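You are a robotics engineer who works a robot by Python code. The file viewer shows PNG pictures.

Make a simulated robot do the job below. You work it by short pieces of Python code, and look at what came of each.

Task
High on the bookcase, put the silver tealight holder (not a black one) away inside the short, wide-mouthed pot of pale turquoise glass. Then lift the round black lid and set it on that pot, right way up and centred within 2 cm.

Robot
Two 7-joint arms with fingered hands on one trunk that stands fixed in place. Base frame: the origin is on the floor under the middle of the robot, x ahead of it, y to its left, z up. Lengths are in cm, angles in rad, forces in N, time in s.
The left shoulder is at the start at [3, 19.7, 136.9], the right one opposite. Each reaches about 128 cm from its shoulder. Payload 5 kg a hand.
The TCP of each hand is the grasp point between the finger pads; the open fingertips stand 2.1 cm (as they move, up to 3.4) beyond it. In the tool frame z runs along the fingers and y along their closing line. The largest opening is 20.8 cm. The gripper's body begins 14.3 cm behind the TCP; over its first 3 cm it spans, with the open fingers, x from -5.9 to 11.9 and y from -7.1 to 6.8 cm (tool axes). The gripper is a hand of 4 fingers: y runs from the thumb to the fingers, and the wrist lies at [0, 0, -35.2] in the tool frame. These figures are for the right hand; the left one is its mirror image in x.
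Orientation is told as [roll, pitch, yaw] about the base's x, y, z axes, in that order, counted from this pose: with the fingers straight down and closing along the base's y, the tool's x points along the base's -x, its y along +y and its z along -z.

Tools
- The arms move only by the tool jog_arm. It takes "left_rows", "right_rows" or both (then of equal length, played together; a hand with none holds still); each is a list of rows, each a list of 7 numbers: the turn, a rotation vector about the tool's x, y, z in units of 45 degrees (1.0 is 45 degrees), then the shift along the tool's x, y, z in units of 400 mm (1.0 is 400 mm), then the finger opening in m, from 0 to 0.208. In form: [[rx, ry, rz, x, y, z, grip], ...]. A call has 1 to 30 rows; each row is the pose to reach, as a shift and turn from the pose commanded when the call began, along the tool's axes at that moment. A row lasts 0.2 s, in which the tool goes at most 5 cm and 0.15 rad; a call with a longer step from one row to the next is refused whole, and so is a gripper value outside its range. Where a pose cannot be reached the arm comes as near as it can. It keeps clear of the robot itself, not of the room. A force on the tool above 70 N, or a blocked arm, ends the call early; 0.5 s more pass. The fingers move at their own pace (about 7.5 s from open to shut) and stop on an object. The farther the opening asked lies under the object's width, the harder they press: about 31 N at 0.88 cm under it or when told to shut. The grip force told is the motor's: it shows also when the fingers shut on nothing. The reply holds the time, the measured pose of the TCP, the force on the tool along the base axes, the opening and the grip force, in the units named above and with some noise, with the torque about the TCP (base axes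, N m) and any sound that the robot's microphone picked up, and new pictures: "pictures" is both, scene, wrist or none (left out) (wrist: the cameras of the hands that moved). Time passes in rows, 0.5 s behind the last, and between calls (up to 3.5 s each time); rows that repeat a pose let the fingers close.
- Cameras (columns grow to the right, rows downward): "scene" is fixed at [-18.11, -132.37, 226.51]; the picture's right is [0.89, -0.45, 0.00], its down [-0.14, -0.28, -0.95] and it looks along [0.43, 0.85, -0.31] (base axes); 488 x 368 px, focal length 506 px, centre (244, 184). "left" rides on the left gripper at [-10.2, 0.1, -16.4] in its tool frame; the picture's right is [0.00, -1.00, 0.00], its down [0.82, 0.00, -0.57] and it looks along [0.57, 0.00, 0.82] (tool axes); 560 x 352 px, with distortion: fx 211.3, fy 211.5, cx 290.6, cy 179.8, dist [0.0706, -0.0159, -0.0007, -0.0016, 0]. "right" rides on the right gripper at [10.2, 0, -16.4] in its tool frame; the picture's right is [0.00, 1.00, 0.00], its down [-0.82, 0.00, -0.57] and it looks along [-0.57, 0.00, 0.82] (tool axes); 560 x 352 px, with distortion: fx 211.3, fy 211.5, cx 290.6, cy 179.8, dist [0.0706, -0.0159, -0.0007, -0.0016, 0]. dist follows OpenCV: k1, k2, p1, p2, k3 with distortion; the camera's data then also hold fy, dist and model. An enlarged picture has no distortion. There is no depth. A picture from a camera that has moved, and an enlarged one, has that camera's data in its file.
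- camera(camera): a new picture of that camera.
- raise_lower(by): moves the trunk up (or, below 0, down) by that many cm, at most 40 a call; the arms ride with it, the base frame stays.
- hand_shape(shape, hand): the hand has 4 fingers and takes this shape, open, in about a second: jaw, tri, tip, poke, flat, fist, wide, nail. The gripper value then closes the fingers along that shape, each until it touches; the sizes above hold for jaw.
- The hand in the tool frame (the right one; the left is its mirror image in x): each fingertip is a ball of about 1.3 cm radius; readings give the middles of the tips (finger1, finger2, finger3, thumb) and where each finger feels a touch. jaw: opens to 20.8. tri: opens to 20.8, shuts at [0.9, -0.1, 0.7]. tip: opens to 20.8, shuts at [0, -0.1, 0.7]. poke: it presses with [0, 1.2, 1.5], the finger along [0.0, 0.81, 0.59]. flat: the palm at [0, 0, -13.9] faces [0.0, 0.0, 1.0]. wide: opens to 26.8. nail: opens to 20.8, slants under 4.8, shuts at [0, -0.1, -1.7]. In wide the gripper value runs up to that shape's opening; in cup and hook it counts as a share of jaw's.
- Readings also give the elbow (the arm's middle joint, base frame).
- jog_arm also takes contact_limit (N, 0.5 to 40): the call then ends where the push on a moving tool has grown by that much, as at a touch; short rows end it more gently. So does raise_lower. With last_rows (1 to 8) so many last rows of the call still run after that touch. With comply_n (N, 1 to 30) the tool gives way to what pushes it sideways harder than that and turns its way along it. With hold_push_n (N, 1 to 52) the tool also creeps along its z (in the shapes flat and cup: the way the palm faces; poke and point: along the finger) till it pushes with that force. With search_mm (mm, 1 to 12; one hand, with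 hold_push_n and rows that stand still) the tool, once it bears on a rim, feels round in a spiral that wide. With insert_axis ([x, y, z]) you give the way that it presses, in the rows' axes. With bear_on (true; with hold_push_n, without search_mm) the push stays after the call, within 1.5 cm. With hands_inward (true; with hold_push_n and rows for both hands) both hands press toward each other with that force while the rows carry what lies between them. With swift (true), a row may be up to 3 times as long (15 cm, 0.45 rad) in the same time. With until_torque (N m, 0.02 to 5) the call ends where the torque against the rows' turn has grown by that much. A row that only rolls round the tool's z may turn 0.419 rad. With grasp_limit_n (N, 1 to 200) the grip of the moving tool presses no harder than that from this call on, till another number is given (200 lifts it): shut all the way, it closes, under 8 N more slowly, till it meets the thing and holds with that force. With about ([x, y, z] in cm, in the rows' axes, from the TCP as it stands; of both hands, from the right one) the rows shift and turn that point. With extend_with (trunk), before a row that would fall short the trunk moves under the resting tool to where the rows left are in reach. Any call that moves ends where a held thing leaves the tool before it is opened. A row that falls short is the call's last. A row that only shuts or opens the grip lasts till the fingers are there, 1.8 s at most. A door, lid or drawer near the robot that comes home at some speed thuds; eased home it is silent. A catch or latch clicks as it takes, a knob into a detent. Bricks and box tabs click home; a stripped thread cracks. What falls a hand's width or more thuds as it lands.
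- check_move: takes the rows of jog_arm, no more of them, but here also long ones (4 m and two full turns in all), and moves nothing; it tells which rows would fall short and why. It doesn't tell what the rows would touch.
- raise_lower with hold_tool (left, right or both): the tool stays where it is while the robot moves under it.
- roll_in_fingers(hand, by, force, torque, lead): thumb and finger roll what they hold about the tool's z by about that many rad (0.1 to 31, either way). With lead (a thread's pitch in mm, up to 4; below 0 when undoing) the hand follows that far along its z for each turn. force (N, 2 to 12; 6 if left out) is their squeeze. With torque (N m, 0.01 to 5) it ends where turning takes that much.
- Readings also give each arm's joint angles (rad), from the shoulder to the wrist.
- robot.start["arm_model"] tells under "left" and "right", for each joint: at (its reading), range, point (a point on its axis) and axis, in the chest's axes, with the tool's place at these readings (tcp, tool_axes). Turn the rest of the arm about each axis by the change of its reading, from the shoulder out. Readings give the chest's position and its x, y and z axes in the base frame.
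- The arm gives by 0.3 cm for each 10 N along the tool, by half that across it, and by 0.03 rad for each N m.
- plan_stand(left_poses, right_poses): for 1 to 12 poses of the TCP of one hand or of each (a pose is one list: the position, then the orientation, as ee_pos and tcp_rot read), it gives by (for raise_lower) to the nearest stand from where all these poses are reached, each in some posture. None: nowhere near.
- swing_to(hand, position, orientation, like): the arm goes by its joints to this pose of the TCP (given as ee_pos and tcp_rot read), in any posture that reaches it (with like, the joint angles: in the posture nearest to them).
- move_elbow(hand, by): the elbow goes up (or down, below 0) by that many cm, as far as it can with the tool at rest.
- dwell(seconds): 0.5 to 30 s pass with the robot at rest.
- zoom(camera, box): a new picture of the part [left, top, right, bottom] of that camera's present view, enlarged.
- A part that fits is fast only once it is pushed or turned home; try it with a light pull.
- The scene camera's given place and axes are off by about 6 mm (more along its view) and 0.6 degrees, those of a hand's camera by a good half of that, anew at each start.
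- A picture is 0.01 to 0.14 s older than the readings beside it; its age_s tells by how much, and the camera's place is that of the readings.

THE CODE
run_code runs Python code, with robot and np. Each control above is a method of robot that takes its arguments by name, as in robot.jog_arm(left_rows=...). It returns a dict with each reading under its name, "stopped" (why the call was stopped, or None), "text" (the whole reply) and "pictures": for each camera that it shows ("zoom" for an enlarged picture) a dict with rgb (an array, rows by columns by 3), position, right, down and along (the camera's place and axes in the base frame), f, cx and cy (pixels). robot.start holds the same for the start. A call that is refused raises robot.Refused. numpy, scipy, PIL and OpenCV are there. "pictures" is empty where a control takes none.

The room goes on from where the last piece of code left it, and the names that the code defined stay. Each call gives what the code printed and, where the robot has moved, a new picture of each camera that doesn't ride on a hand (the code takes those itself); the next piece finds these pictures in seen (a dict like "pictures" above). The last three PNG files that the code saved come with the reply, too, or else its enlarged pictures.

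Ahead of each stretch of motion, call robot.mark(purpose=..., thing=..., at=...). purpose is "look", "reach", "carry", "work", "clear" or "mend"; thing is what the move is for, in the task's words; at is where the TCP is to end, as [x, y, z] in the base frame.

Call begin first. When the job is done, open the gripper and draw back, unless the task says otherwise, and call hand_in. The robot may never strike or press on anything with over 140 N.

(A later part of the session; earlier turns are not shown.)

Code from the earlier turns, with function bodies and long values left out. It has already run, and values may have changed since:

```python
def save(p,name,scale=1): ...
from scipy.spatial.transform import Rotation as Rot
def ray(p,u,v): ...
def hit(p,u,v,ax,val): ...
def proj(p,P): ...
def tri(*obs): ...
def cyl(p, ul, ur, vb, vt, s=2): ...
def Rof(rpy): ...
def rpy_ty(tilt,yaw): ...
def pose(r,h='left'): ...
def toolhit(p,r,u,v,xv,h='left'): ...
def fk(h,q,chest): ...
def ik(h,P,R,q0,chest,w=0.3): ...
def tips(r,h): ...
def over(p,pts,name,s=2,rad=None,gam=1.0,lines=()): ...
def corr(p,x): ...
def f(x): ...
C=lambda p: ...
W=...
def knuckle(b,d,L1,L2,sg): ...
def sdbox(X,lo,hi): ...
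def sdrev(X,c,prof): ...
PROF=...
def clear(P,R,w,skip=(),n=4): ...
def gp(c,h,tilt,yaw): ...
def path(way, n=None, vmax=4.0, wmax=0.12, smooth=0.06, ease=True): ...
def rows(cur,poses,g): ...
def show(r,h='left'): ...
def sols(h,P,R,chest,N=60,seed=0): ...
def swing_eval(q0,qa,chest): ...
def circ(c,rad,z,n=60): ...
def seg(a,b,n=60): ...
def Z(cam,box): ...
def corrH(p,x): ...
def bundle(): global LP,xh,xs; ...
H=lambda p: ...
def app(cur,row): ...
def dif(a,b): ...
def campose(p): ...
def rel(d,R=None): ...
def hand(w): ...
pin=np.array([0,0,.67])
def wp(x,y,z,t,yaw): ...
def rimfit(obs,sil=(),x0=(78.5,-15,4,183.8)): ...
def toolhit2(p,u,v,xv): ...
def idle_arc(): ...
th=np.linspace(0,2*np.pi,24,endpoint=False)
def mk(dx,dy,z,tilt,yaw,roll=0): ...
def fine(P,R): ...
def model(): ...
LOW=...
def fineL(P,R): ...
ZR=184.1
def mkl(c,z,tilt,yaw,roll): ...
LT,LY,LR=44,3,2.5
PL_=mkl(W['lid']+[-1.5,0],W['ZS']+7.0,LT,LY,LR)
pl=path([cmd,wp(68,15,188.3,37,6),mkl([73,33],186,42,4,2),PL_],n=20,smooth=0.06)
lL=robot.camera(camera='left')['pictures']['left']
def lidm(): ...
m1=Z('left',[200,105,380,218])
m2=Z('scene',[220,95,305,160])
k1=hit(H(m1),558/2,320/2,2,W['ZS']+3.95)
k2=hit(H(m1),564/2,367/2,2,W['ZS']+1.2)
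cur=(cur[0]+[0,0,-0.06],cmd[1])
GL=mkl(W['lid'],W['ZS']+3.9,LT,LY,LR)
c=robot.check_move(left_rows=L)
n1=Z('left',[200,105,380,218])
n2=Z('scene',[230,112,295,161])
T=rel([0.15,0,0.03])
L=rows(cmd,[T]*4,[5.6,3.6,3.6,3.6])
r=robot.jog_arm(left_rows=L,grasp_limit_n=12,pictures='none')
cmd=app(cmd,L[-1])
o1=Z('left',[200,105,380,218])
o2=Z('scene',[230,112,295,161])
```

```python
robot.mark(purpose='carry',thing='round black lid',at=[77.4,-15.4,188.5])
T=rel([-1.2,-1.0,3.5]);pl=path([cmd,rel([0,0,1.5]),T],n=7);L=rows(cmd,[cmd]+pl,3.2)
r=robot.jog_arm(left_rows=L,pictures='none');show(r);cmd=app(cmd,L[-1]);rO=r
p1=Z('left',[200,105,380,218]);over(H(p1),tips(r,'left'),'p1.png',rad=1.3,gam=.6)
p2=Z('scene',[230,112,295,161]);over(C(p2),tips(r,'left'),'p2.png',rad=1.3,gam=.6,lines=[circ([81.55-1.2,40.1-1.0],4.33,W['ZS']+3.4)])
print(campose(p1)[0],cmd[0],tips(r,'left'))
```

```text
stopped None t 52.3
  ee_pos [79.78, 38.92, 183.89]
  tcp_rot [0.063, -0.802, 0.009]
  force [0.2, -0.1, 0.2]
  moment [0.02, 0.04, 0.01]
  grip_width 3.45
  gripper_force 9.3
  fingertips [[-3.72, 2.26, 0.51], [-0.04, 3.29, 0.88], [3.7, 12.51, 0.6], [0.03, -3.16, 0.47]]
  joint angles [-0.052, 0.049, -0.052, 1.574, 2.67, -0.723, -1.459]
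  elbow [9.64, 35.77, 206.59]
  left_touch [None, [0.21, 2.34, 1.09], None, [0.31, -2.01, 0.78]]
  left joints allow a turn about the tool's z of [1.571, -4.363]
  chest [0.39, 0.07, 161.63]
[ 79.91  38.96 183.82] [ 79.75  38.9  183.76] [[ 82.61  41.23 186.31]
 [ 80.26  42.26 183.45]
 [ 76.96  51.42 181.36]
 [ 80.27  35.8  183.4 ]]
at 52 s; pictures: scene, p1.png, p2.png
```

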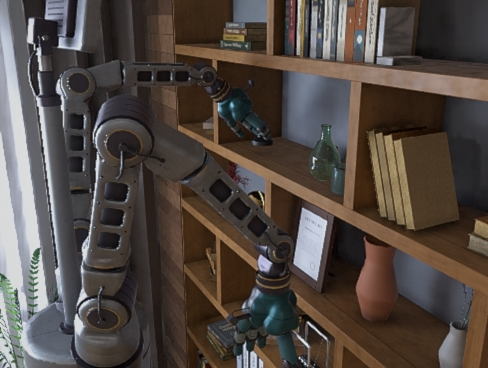

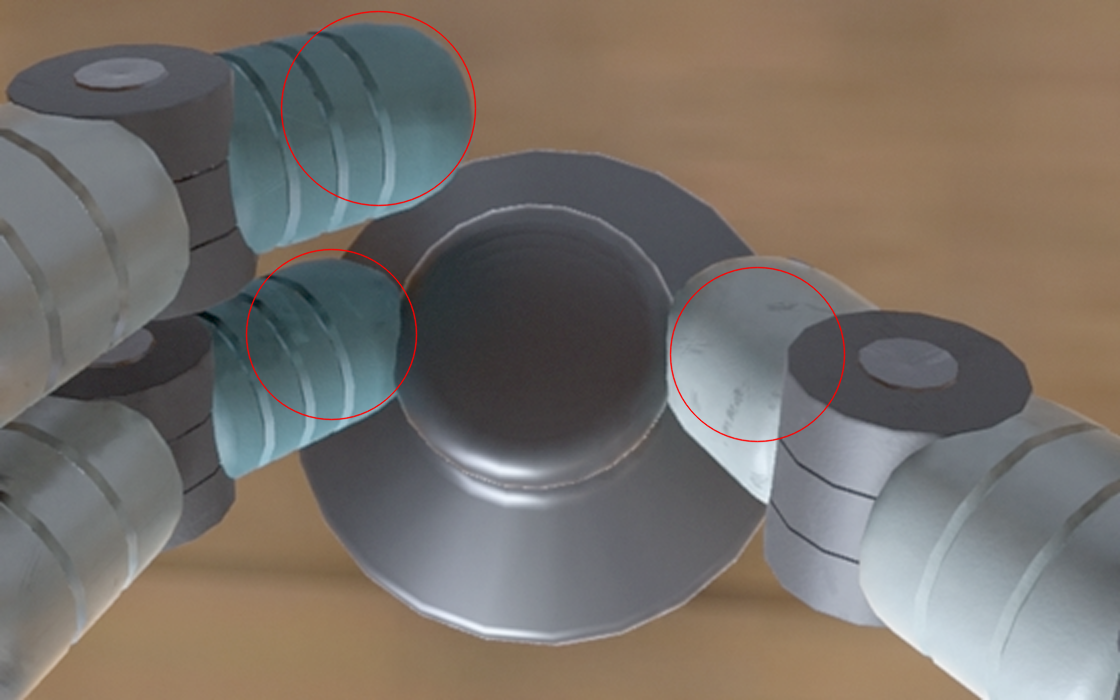

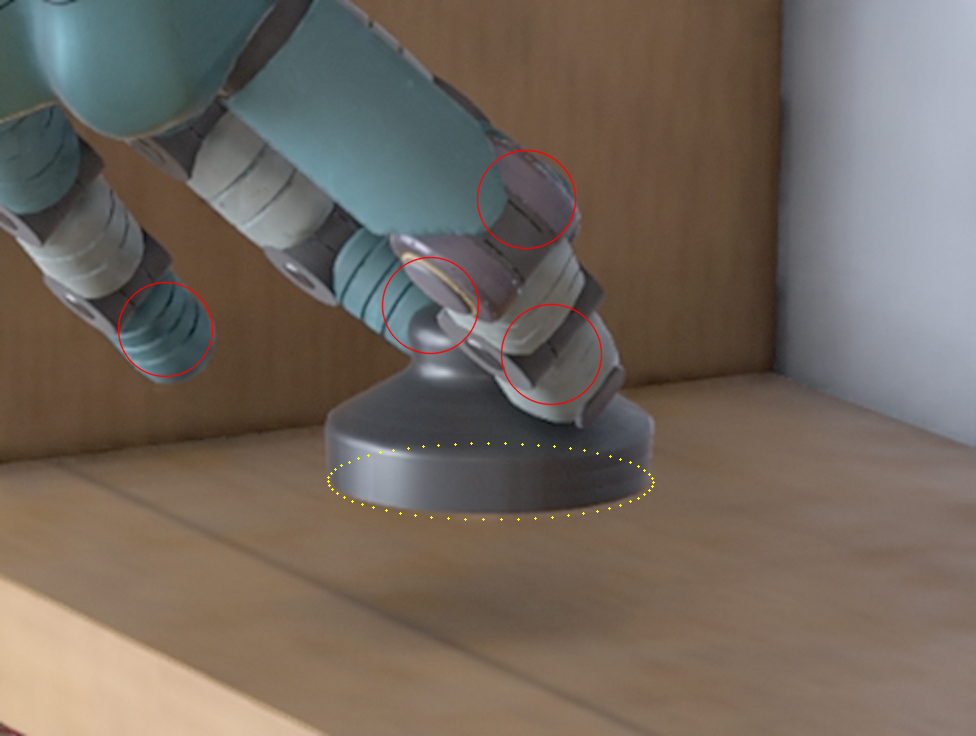

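```python
Pc,Rc=campose(p1)
kb=Rc.T@(hit(H(p1),536/2,347/2,2,Pc[2]-4.33+3.95)-Pc);sk=Rc.T@(hit(H(p1),549/2,397/2,2,Pc[2]-4.33+1.2)-Pc)
dnL=cmd[1].T@[0,0,-1.];LB=((kb+dnL*3.95)+(sk+dnL*1.2))/2;print(kb+dnL*3.95,sk+dnL*1.2,cmd[1]@LB)
exL=cmd[1].T@[1.,0,0];eyL=cmd[1].T@[0,1.,0]
HELD=[('held',*(LB-dnL*.7+3.7*(np.cos(a)*exL+np.sin(a)*eyL)),.7) for a in th]
PROF.pop('lid',None)
_hand=hand
def hand(w):
    N,X,rad=_hand(w);N=np.array(N);X=X.copy();X[N=='up']=X[N=='mid']+[-3.7,0,0];return list(map(str,N)),X,rad
def lidpose(dx,dy,dz,yaw):
    R=Rot.from_euler('Z',yaw-LY,degrees=True).as_matrix()@GL[1];return np.r_[W['pot']+[dx,dy],ZR+dz]-R@LB,R
def fineL(P,R,ky=-7.45):
    o={}
    o['div']=sdbox((P+R@[0,ky,-7.3])[None],[70.45,-30,170],[110,-25.6,215])[0]-2.2
    o['bot']=(sdrev(np.r_[LOW,[[3.7,12.45,.6]]]@R.T+P,W['bot'],PROF['bot'])-1.35).min()
    o['cam']=sdbox((P+R@[-10.7,0,-17.5])[None],[W['XF'],-200,W['ZC']],[110,200,W['ZC']+5])[0]-1.9
    return {k:round(float(v),2) for k,v in o.items()}
for a in [(0,0,0,-1),(-.1,.2,0,0),(-.2,.3,0,0),(-.2,.4,0,1),(-.2,.5,0,1)]:print(a,fineL(*lidpose(*a)))
FL=lidpose(-7,1.2,1.6,1)
way=[cmd,(np.array([73,30,188.]),cmd[1]),(np.array([68.3,12,190.]),lidpose(0,0,0,2)[1]),(np.array([68.3,-6,190.2]),FL[1]),FL]
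pl=path(way,n=24,smooth=0.04)
for P,R in pl:print(P,clear(P,R,3.9,n=3))
L=rows(cmd,pl,3.2);c=robot.check_move(left_rows=L+rows(cmd,[lidpose(-.2,.3,0,0)],3.2));print(c['text'])
```

```text
[ 2.91 -0.04  3.23] [ 2.98 -0.1   3.15] [ 0.24  0.13 -4.33]
(0, 0, 0, -1) {'div': 0.13, 'bot': -0.15, 'cam': 1.13}
(-0.1, 0.2, 0, 0) {'div': 0.24, 'bot': 0.08, 'cam': 1.13}
(-0.2, 0.3, 0, 0) {'div': 0.34, 'bot': 0.14, 'cam': 1.13}
(-0.2, 0.4, 0, 1) {'div': 0.34, 'bot': 0.31, 'cam': 1.13}
(-0.2, 0.5, 0, 1) {'div': 0.44, 'bot': 0.3, 'cam': 1.13}
[ 79.57  38.67 183.87] [(3.7, 'shelf', 'held'), (5.7, 'ceil', 'cam'), (6.3, 'L', 'low')]
[ 79.04  37.97 184.2 ] [(4.0, 'shelf', 'held'), (5.4, 'ceil', 'cam'), (7.0, 'L', 'low')]
[ 78.16  36.81 184.76] [(4.5, 'shelf', 'held'), (4.8, 'ceil', 'cam'), (8.1, 'L', 'low')]
[ 76.93  35.18 185.53] [(4.0, 'ceil', 'cam'), (5.3, 'shelf', 'held'), (9.8, 'L', 'low')]
[ 75.36  33.09 186.52] [(3.0, 'ceil', 'cam'), (6.3, 'shelf', 'held'), (11.9, 'L', 'low')]
[ 73.8   30.77 187.48] [(2.4, 'ceil', 'cam'), (7.3, 'shelf', 'held'), (14.2, 'L', 'low')]
[ 72.63  28.18 188.13] [(2.4, 'ceil', 'cam'), (7.9, 'shelf', 'held'), (16.8, 'L', 'low')]
[ 71.79  25.35 188.51] [(2.7, 'ceil', 'cam'), (8.3, 'shelf', 'held'), (18.6, 'bot', 'th')]
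[ 71.04  22.48 188.84] [(3.1, 'ceil', 'cam'), (8.6, 'shelf', 'held'), (16.6, 'bot', 'th')]
[ 70.28  19.59 189.16] [(3.6, 'ceil', 'cam'), (8.9, 'shelf', 'held'), (14.3, 'bot', 'held')]
[ 69.53  16.71 189.47] [(4.2, 'ceil', 'cam'), (9.3, 'shelf', 'held'), (12.2, 'bot', 'held')]
[ 68.84  13.82 189.77] [(4.8, 'ceil', 'cam'), (9.6, 'shelf', 'held'), (10.3, 'bot', 'held')]
[ 68.42  10.89 189.97] [(5.2, 'ceil', 'cam'), (8.4, 'bot', 'held'), (9.7, 'shelf', 'held')]
[ 68.31   7.91 190.04] [(5.3, 'ceil', 'cam'), (6.6, 'bot', 'held'), (9.8, 'shelf', 'held')]
[ 68.3    4.92 190.08] [(5.1, 'bot', 'held'), (5.3, 'ceil', 'cam'), (9.9, 'shelf', 'held')]
[ 68.3    1.93 190.11] [(4.1, 'bot', 'held'), (5.3, 'ceil', 'cam'), (9.9, 'shelf', 'held')]
[ 68.3   -1.07 190.14] [(3.7, 'bot', 'held'), (5.3, 'ceil', 'cam'), (9.4, 'pot', 'held')]
[ 68.37  -4.05 190.17] [(3.9, 'bot', 'held'), (5.2, 'ceil', 'cam'), (7.1, 'pot', 'held')]
[ 68.72  -7.   190.17] [(4.3, 'bot', 'held'), (4.8, 'ceil', 'cam'), (4.8, 'pot', 'held')]
[ 69.37  -9.7  190.12] [(2.9, 'pot', 'held'), (4.2, 'ceil', 'cam'), (5.1, 'bot', 'held')]
[ 69.95 -11.8  190.08] [(1.9, 'pot', 'held'), (3.7, 'ceil', 'cam'), (5.8, 'bot', 'held')]
[ 70.38 -13.3  190.05] [(1.6, 'pot', 'held'), (3.3, 'ceil', 'cam'), (4.8, 'Rd', 'th')]
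[ 70.64 -14.2  190.04] [(1.6, 'pot', 'held'), (3.0, 'ceil', 'cam'), (3.9, 'Rd', 'th')]
[ 70.72 -14.5  190.03] [(1.6, 'pot', 'held'), (2.9, 'ceil', 'cam'), (3.7, 'Rd', 'th')]
every row is in reach
left fingertips at the last pose, as now bent (base frame): [[80.5, -13.2, 190.8], [78.2, -12.1, 188.0], [75.4, -2.8, 185.9], [77.9, -18.6, 188.0]]
at 52 s; pictures: scene
```

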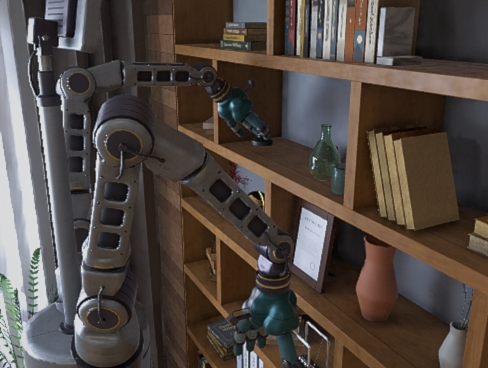

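```python
r=robot.jog_arm(left_rows=L,pictures='none');show(r);rQ=r
if r['stopped'] is None:cmd=app(cmd,L[-1])
lQ=robot.camera(camera='left')['pictures']['left'];over(H(lQ),[],'lQ.png',lines=model(),gam=.7)
q1=Z('left',[195,85,395,211]);Pc,Rc=campose(q1)
over(H(q1),[],'q1.png',lines=model()[:1]+[circ((Pc+Rc@LB)[:2],4.33,(Pc+Rc@LB)[2]+1.2)],gam=.6)
q2=Z('scene',[255,60,405,200]);over(C(q2),tips(r,'left'),'q2.png',rad=1.3,gam=.6,lines=model()[:1]+[circ((Pc+Rc@LB)[:2],4.33,(Pc+Rc@LB)[2])])
print(Pc,cmd[0])
```

```text
stopped None t 58.3
  ee_pos [70.76, -14.39, 189.94]
  tcp_rot [0.065, -0.802, -0.027]
  force [0.5, -1.1, -0.5]
  moment [-0.01, 0.01, -0.03]
  grip_width 3.43
  gripper_force 8.8
  fingertips [[-3.7, 2.35, 0.62], [0.1, 3.13, 0.97], [3.7, 12.51, 0.6], [0.05, -3.37, 0.6]]
  joint angles [-0.602, 0.414, 0.408, 1.395, 2.07, -1.299, -0.478]
  elbow [20.71, 20.31, 206.24]
  left_touch [None, [0.06, 2.25, 1.12], None, [0.28, -2.02, 0.68]]
  left joints allow a turn about the tool's z of [2.443, -3.491]
  chest [0.38, -0.2, 161.63]
[ 70.76 -14.54 190.03] [ 70.72 -14.5  190.03]
at 58 s; pictures: scene, lQ.png, q1.png, q2.png
```

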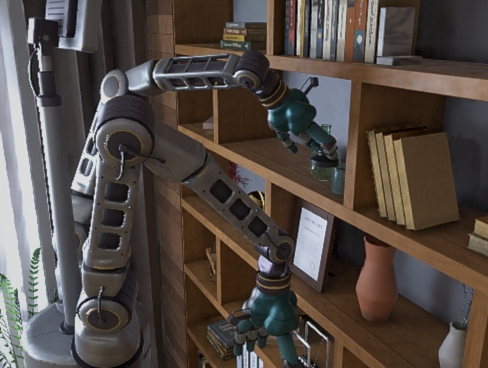

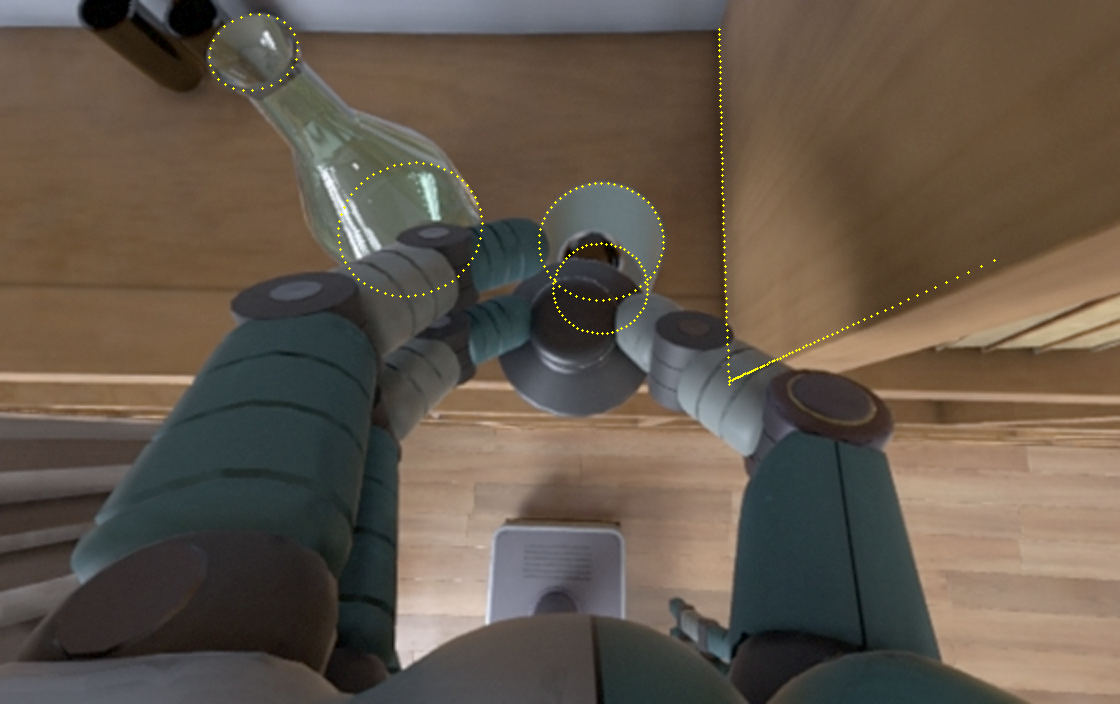

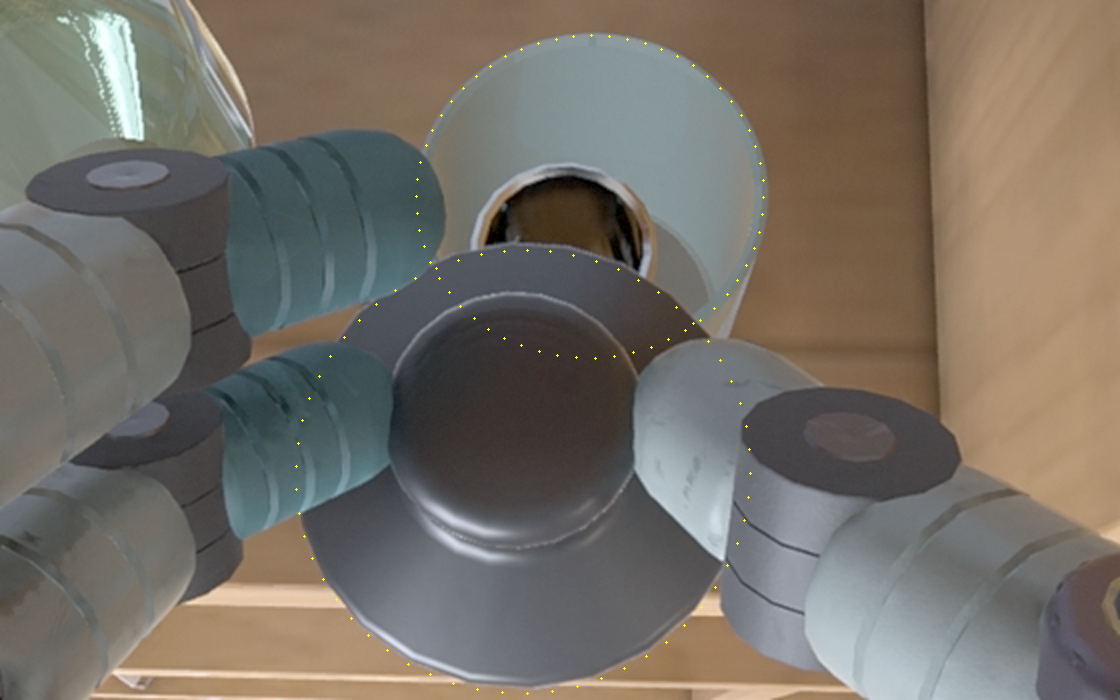

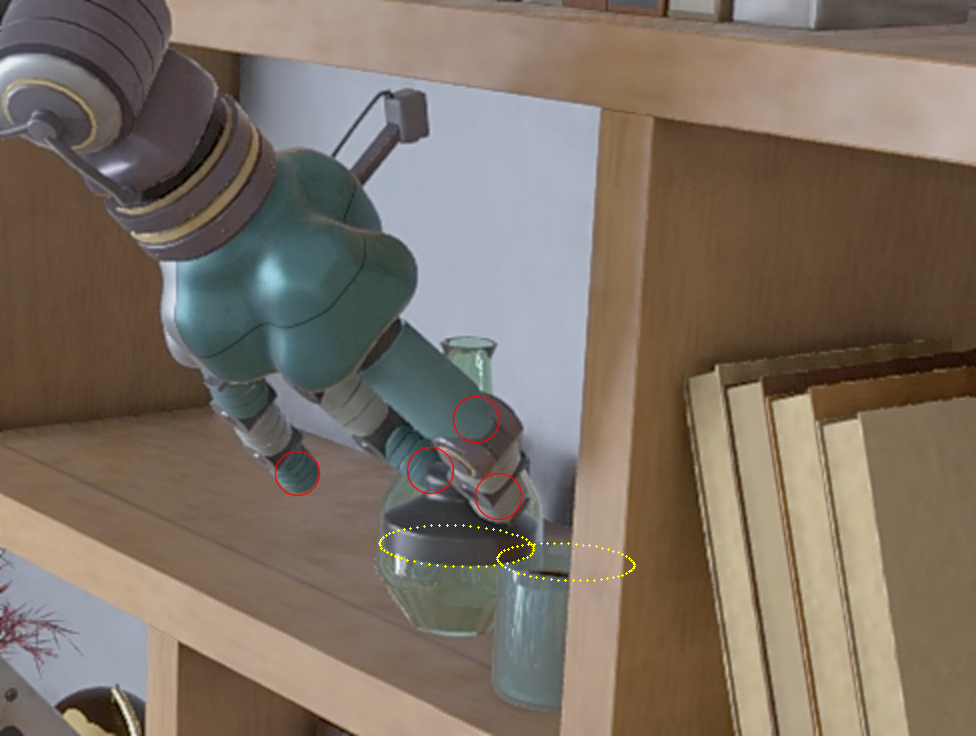

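```python
q3=Z('scene',[295,62,375,122]);over(C(q3),[Pc+Rc@[-10.7,0,-17.5]],'q3.png',rad=1.9,gam=.6,lines=[seg([70.2,-25,211.3],[70.2,0,211.3])])
cpos=Pc+Rc@[-10.7,0,-17.5];o,d=ray(C(q2),407/2,91/2);t=(cpos[:2]-o[:2])@d[:2]/(d[:2]@d[:2]);print('cam top',o+d*t,cpos)
print('ceil',hit(C(q2),500/2,92/2,0,70.2),hit(C(q2),603/2,108/2,0,70.2))
LB=LB+Rc.T@[0.1,0,0]
OVL=lidpose(-.2,.35,0.55,0.7)
pl=path([cmd,lidpose(-3,.6,.85,0.7),OVL],n=10)
for P,R in pl+[lidpose(-.2,.35,0,0.7)]:print(P,fineL(P,R),clear(P,R,3.9,n=3))
```

```text
cam top [ 65.56 -15.54 211.56] [ 65.62 -15.58 209.86]
ceil [ 70.2  -17.43 211.44] [ 70.2  -25.89 211.46]
[ 70.93 -14.53 189.99] {'div': 3.5, 'bot': 6.73, 'cam': 2.75} [(1.6, 'pot', 'held'), (2.7, 'ceil', 'cam'), (3.5, 'Rd', 'th')]
[ 71.55 -14.63 189.87] {'div': 2.95, 'bot': 6.11, 'cam': 2.21} [(1.5, 'pot', 'held'), (2.2, 'ceil', 'cam'), (3.0, 'Rd', 'th')]
[ 72.38 -14.76 189.71] {'div': 2.25, 'bot': 5.3, 'cam': 1.54} [(1.3, 'pot', 'held'), (1.5, 'ceil', 'cam'), (2.3, 'Rd', 'th')]
[ 73.22 -14.89 189.55] {'div': 1.61, 'bot': 4.49, 'cam': 0.96} [(1.0, 'ceil', 'cam'), (1.1, 'pot', 'held'), (1.7, 'Rd', 'th')]
[ 74.05 -15.01 189.39] {'div': 1.05, 'bot': 3.69, 'cam': 0.55} [(0.5, 'ceil', 'cam'), (1.0, 'pot', 'held'), (1.2, 'Rd', 'th')]
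[ 74.88 -15.12 189.26] {'div': 0.65, 'bot': 2.91, 'cam': 0.35} [(0.4, 'ceil', 'cam'), (0.8, 'Rd', 'th'), (0.8, 'pot', 'held')]
[ 75.73 -15.2  189.16] {'div': 0.47, 'bot': 2.14, 'cam': 0.4} [(0.4, 'ceil', 'cam'), (0.7, 'Rd', 'th'), (0.7, 'pot', 'held')]
[ 76.58 -15.28 189.07] {'div': 0.4, 'bot': 1.38, 'cam': 0.49} [(0.5, 'ceil', 'cam'), (0.6, 'Rd', 'th'), (0.7, 'pot', 'held')]
[ 77.21 -15.33 189.  ] {'div': 0.34, 'bot': 0.81, 'cam': 0.56} [(0.6, 'Rd', 'th'), (0.6, 'ceil', 'cam'), (0.6, 'pot', 'held')]
[ 77.42 -15.35 188.98] {'div': 0.32, 'bot': 0.62, 'cam': 0.58} [(0.5, 'Rd', 'th'), (0.6, 'ceil', 'cam'), (0.6, 'pot', 'held')]
[ 77.42 -15.35 188.43] {'div': 0.32, 'bot': 0.35, 'cam': 1.13} [(0.0, 'pot', 'held'), (0.5, 'Rd', 'th'), (0.6, 'bot', 'low')]
at 58 s; pictures: q3.png
```

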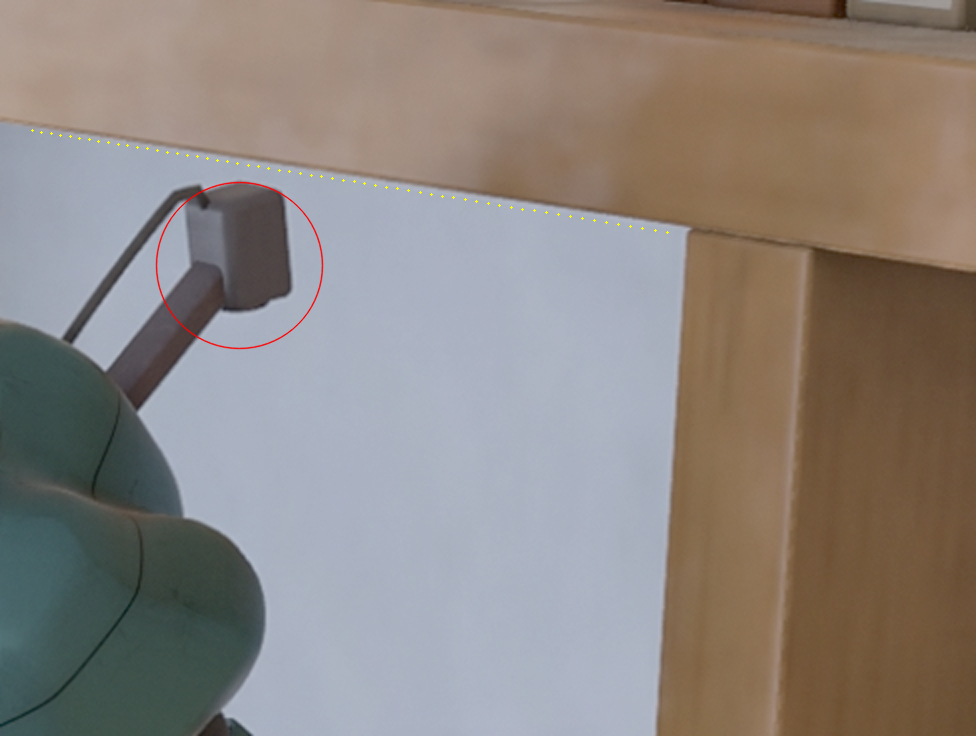

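```python
W['ZC']=211.6
OVL=lidpose(-.15,.33,0.5,0.6)
pl=path([cmd,lidpose(-4,.7,.7,0.6),OVL],n=10);L=rows(cmd,pl,3.2)
r=robot.jog_arm(left_rows=L,contact_limit=3,pictures='none');show(r);rS=r
if r['stopped'] is None:cmd=app(cmd,L[-1])
lS=robot.camera(camera='left')['pictures']['left'];over(H(lS),[],'lS.png',lines=model(),gam=.7)
t1=Z('left',[190,115,400,247]);Pc,Rc=campose(t1)
over(H(t1),[],'t1.png',lines=model()[:2],gam=.6)
t2=Z('scene',[295,130,380,200]);over(C(t2),tips(r,'left'),'t2.png',rad=1.3,gam=.6)
print(Pc,cmd[0],Pc+Rc@LB)
```

```text
stopped None t 61.7
  ee_pos [77.44, -15.15, 188.84]
  tcp_rot [0.064, -0.805, -0.032]
  force [-0.1, 0.0, -0.7]
  moment [-0.01, -0.03, -0.01]
  grip_width 3.43
  gripper_force 8.7
  fingertips [[-3.7, 2.35, 0.62], [0.1, 3.13, 0.97], [3.7, 12.51, 0.6], [0.05, -3.37, 0.6]]
  joint angles [-0.569, 0.522, 0.396, 1.255, 2.047, -1.264, -0.552]
  elbow [25.07, 18.18, 204.58]
  left_touch [None, [0.07, 2.19, 1.08], None, [0.19, -1.97, 0.72]]
  left joints allow a turn about the tool's z of [2.443, -3.665]
  chest [0.43, -0.22, 161.63]
[ 77.54 -15.34 188.94] [ 77.47 -15.37 188.93] [ 77.9  -15.21 184.61]
at 62 s; pictures: scene, lS.png, t1.png, t2.png
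```

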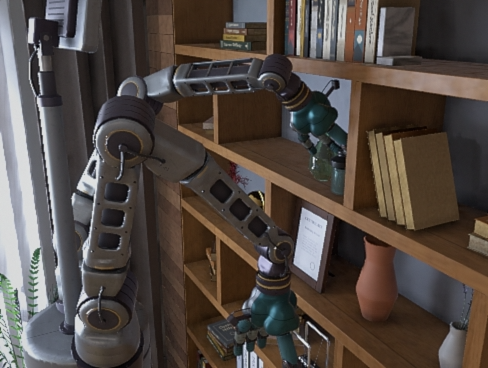

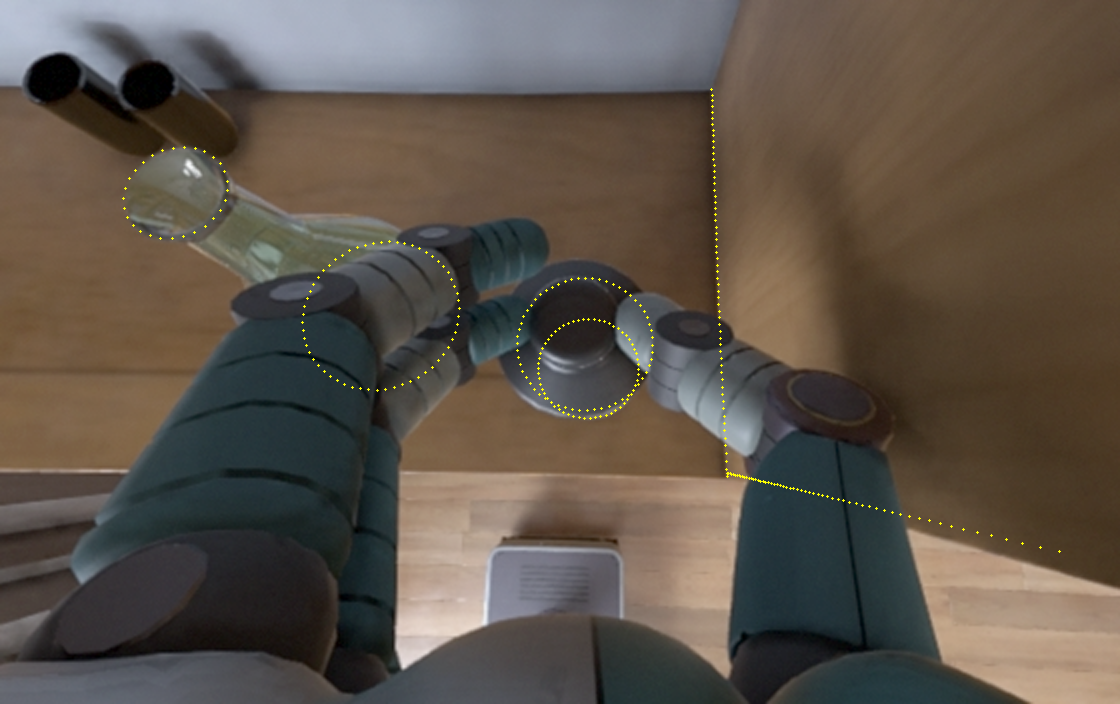

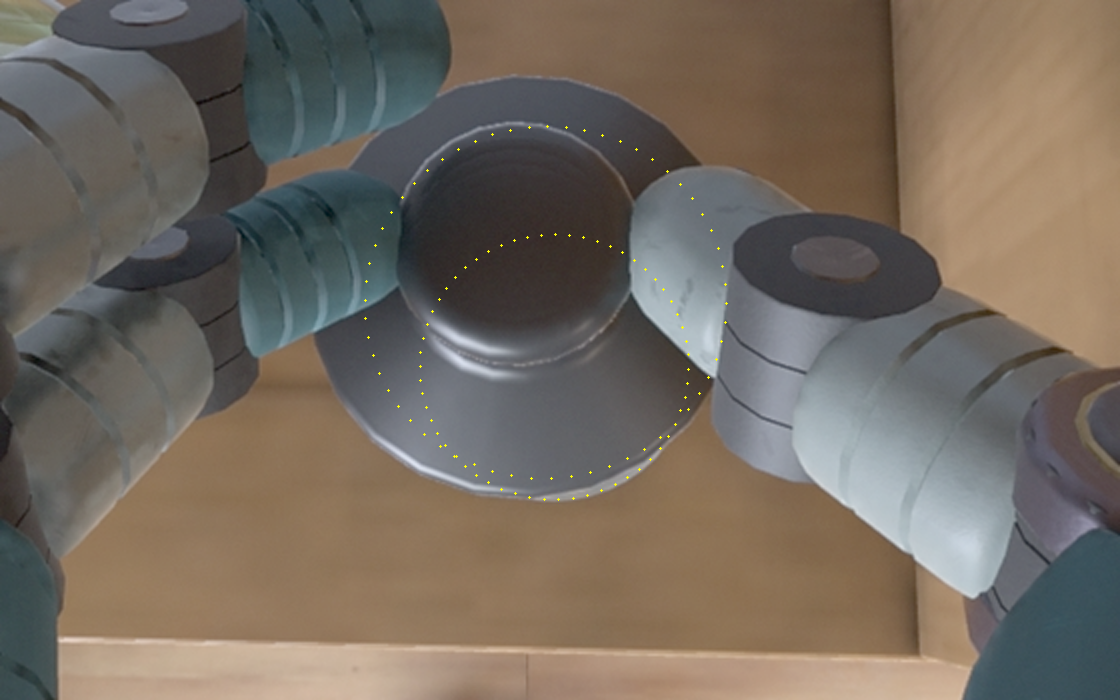

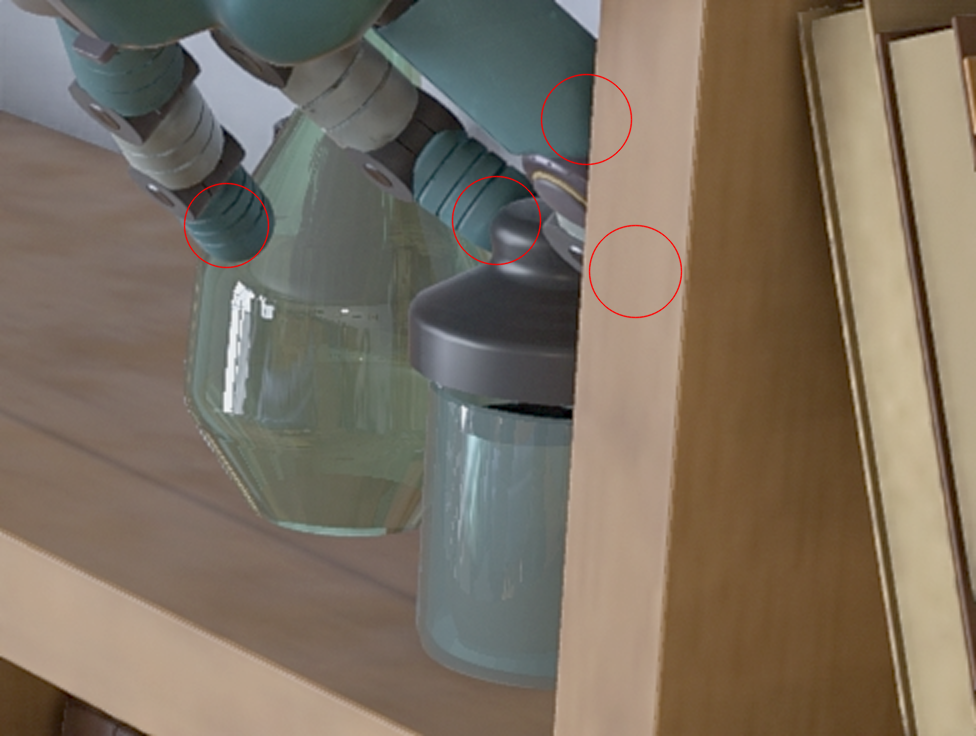

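```python
pl=[rel([0.03,-0.12*min(1,i/2),-0.15*i]) for i in range(1,6)];L=rows(cmd,pl+[pl[-1]],3.2)
r=robot.jog_arm(left_rows=L,contact_limit=2.5,pictures='none');show(r);rT=r
u1=Z('left',[190,115,400,247]);Pc,Rc=campose(u1)
over(H(u1),[],'u1.png',lines=model()[:2],gam=.6)
u2=Z('scene',[295,130,380,200]);over(C(u2),tips(r,'left'),'u2.png',rad=1.3,gam=.6)
print(Pc,app(cmd,L[-1])[0],Pc+Rc@LB)
```

```text
stopped stopped in row 6 (left hand): the force on the tool changed by as much as was asked; the commanded pose now lies on the row's line, as far along as the tool got t 63.5
  ee_pos [77.54, -15.39, 188.4]
  tcp_rot [0.064, -0.805, -0.032]
  force [-0.1, 0.1, 1.0]
  moment [-0.04, -0.01, 0.0]
  grip_width 3.5
  gripper_force 9.0
  fingertips [[-3.7, 2.35, 0.62], [0.1, 3.13, 0.97], [3.7, 12.51, 0.6], [0.05, -3.37, 0.6]]
  joint angles [-0.567, 0.522, 0.394, 1.267, 2.042, -1.255, -0.541]
  elbow [25.13, 18.35, 204.25]
  left_touch [None, [0.08, 2.33, 1.18], None, [0.2, -1.97, 0.68]]
  left joints allow a turn about the tool's z of [2.443, -3.665]
  stopped in row 6 (left hand) the force on the tool changed by as much as was asked; the commanded pose now lies on the row's line, as far along as the tool got
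  chest [0.43, -0.22, 161.63]
[ 77.47 -15.35 188.47] [ 77.5  -15.49 188.18] [ 77.83 -15.21 184.14]
at 63 s; pictures: scene, u1.png, u2.png
```

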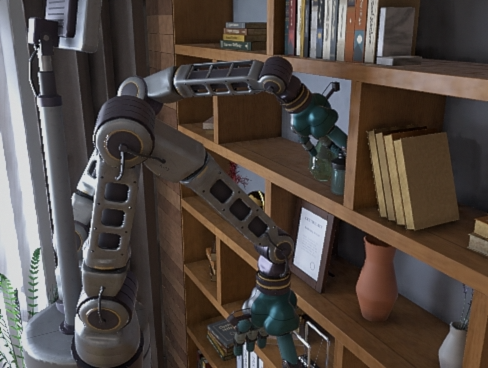

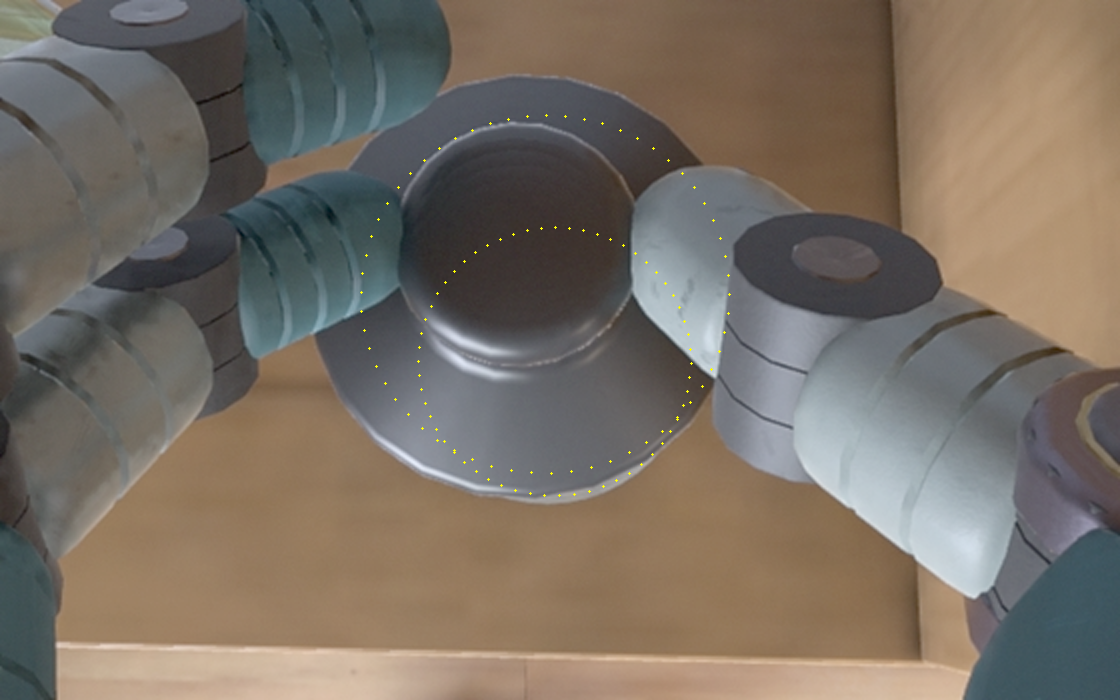

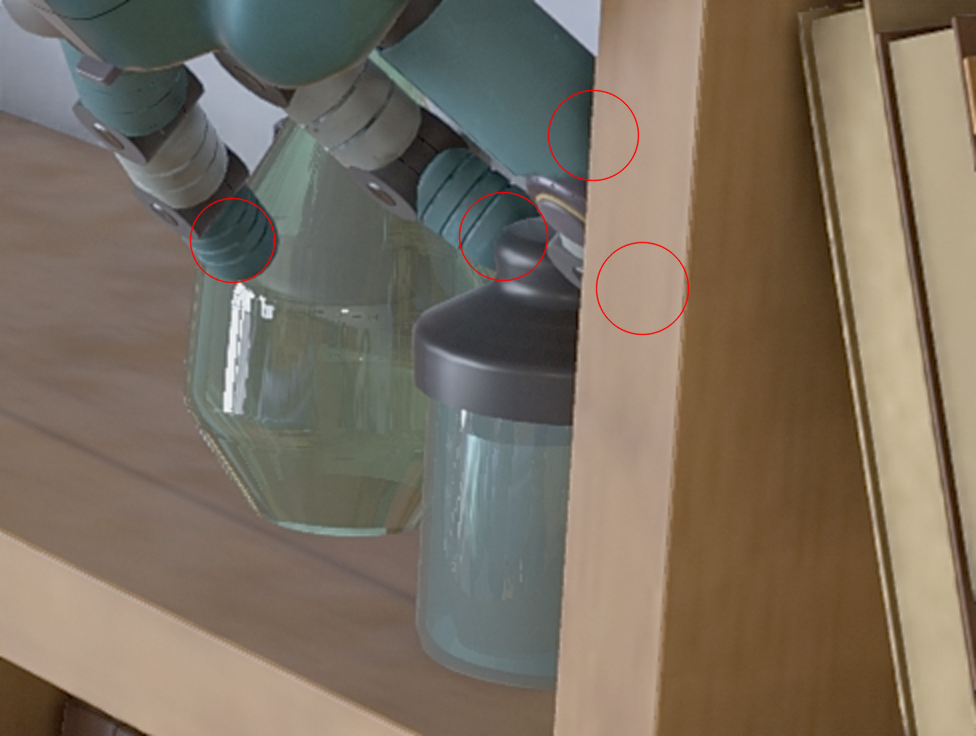

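```python
cmd=(np.array([77.5,-15.45,188.38]),cmd[1])
robot.mark(purpose='clear',thing='round black lid',at=[60,-11,189])
L=rows(cmd,[cmd,rel([0,0.12,0.05]),rel([-0.05,0.27,0.12])],[4.5,5.0,5.2])
r=robot.jog_arm(left_rows=L,pictures='none');show(r);cmd=app(cmd,L[-1])
v1=Z('left',[190,115,400,247]);over(H(v1),[],'v1.png',lines=model()[:2],gam=.6)
v2=Z('scene',[295,130,380,200]);over(C(v2),tips(r,'left'),'v2.png',rad=1.3,gam=.6)
```

```text
stopped None t 65.2
  ee_pos [77.33, -15.06, 188.42]
  tcp_rot [0.062, -0.807, -0.032]
  force [-0.3, 3.3, -1.6]
  moment [-0.05, -0.03, -0.11]
  grip_width 5.21
  gripper_force 0.1
  fingertips [[-3.79, 3.84, 0.82], [0.03, 3.86, 0.95], [3.71, 15.92, -1.49], [-0.02, -4.29, 0.57]]
  joint angles [-0.564, 0.517, 0.396, 1.272, 2.044, -1.251, -0.543]
  elbow [25.06, 17.92, 204.4]
  left_touch [None, None, None, [0.0, -10.21, -7.15]]
  left joints allow a turn about the tool's z of [2.443, -3.665]
  chest [0.43, -0.15, 161.63]
at 65 s; pictures: scene, v1.png, v2.png
```

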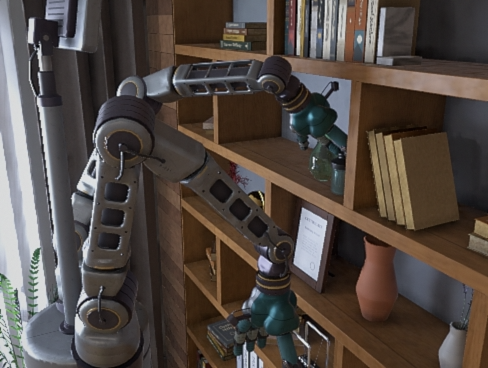

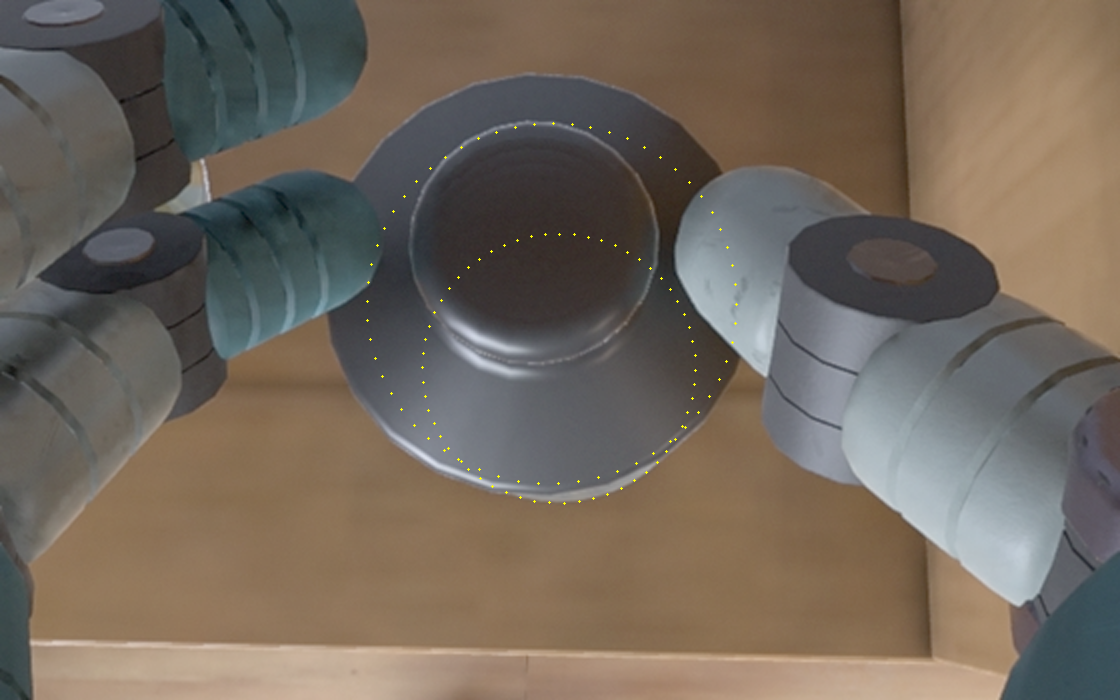

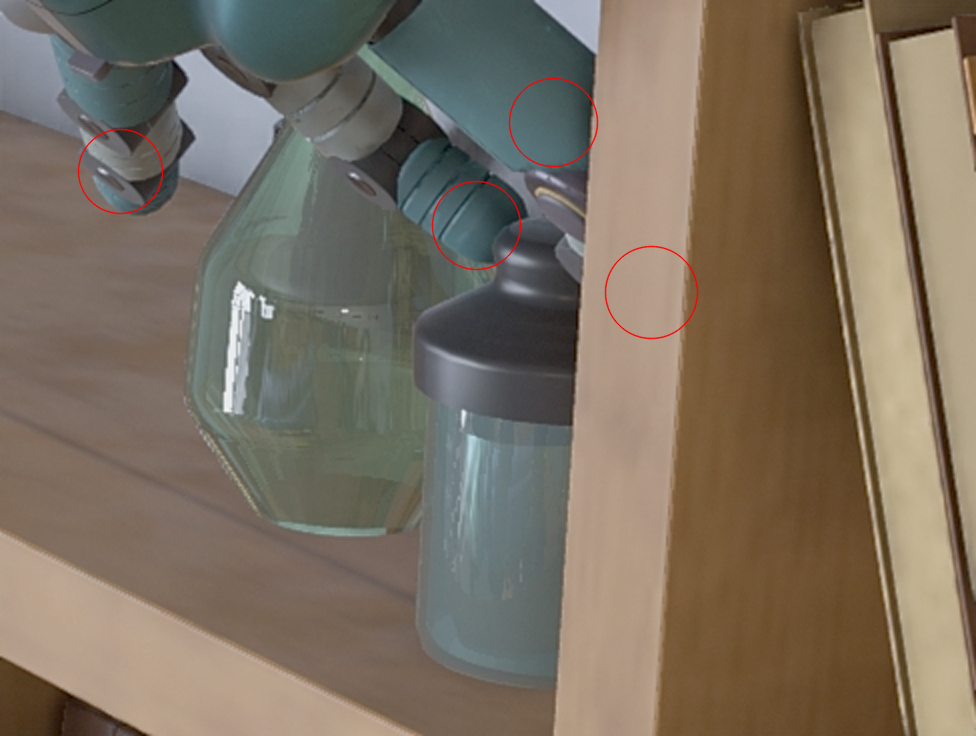

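```python
pl=[rel([-0.4,0.15,0.2]),rel([-1.3,0.35,0.4]),rel([-2.6,0.7,0.5]),rel([-4.3,1.2,0.55]),rel([-6.4,1.9,0.6]),rel([-8.8,2.7,0.6]),rel([-11.4,3.6,0.6]),rel([-13.8,4.4,0.6]),rel([-15.7,5.0,0.6]),rel([-17,5.4,0.6]),rel([-17.5,5.6,0.6])]
g=[5.2]*5+[20.8]*6
L=rows(cmd,pl,g);c=robot.check_move(left_rows=L);print(c['text']);assert c['text'].startswith('every row')
robot.mark(purpose='clear',thing='round black lid',at=pl[-1][0].tolist())
r=robot.jog_arm(left_rows=L,pictures='none');show(r);cmd=app(cmd,L[-1])
lW=robot.camera(camera='left')['pictures']['left'];over(H(lW),[],'lW.png',lines=model(),gam=.7)
uv=proj(lW,np.r_[W['pot'],183])[0]
w1=Z('left',[uv[0]-80,max(uv[1]-50,0),uv[0]+80,max(uv[1]-50,0)+100]);over(H(w1),[],'w1.png',lines=[circ(W['pot'],4.33,ZR+1.2),circ(W['pot'],2.23,ZR+3.95),circ(W['pot'],3.85,W['ZS'])],gam=.6)
w2=Z('scene',[295,130,380,200]);over(C(w2),[],'w2.png',gam=.6)
```

```text
every row is in reach
left fingertips at the last pose, as now bent (base frame): [[63.0, -5.8, 191.2], [60.5, -5.8, 188.5], [56.1, 6.3, 188.0], [60.4, -13.9, 188.4]]
stopped None t 67.9
  ee_pos [59.89, -9.71, 188.93]
  tcp_rot [0.063, -0.81, -0.034]
  force [0.2, 0.0, 0.1]
  moment [-0.01, -0.03, 0.01]
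  grip_width 19.51
  gripper_force 0.2
  fingertips [[-3.71, 11.53, 0.83], [0.02, 11.39, 0.85], [3.71, 16.39, -1.91], [0.02, -11.53, 0.64]]
  joint angles [-0.579, 0.182, 0.463, 1.695, 2.131, -1.274, -0.384]
  elbow [12.36, 27.74, 208.02]
  left joints allow a turn about the tool's z of [2.618, -3.316]
  chest [0.37, -0.3, 161.68]
at 68 s; pictures: scene, lW.png, w1.png, w2.png
```

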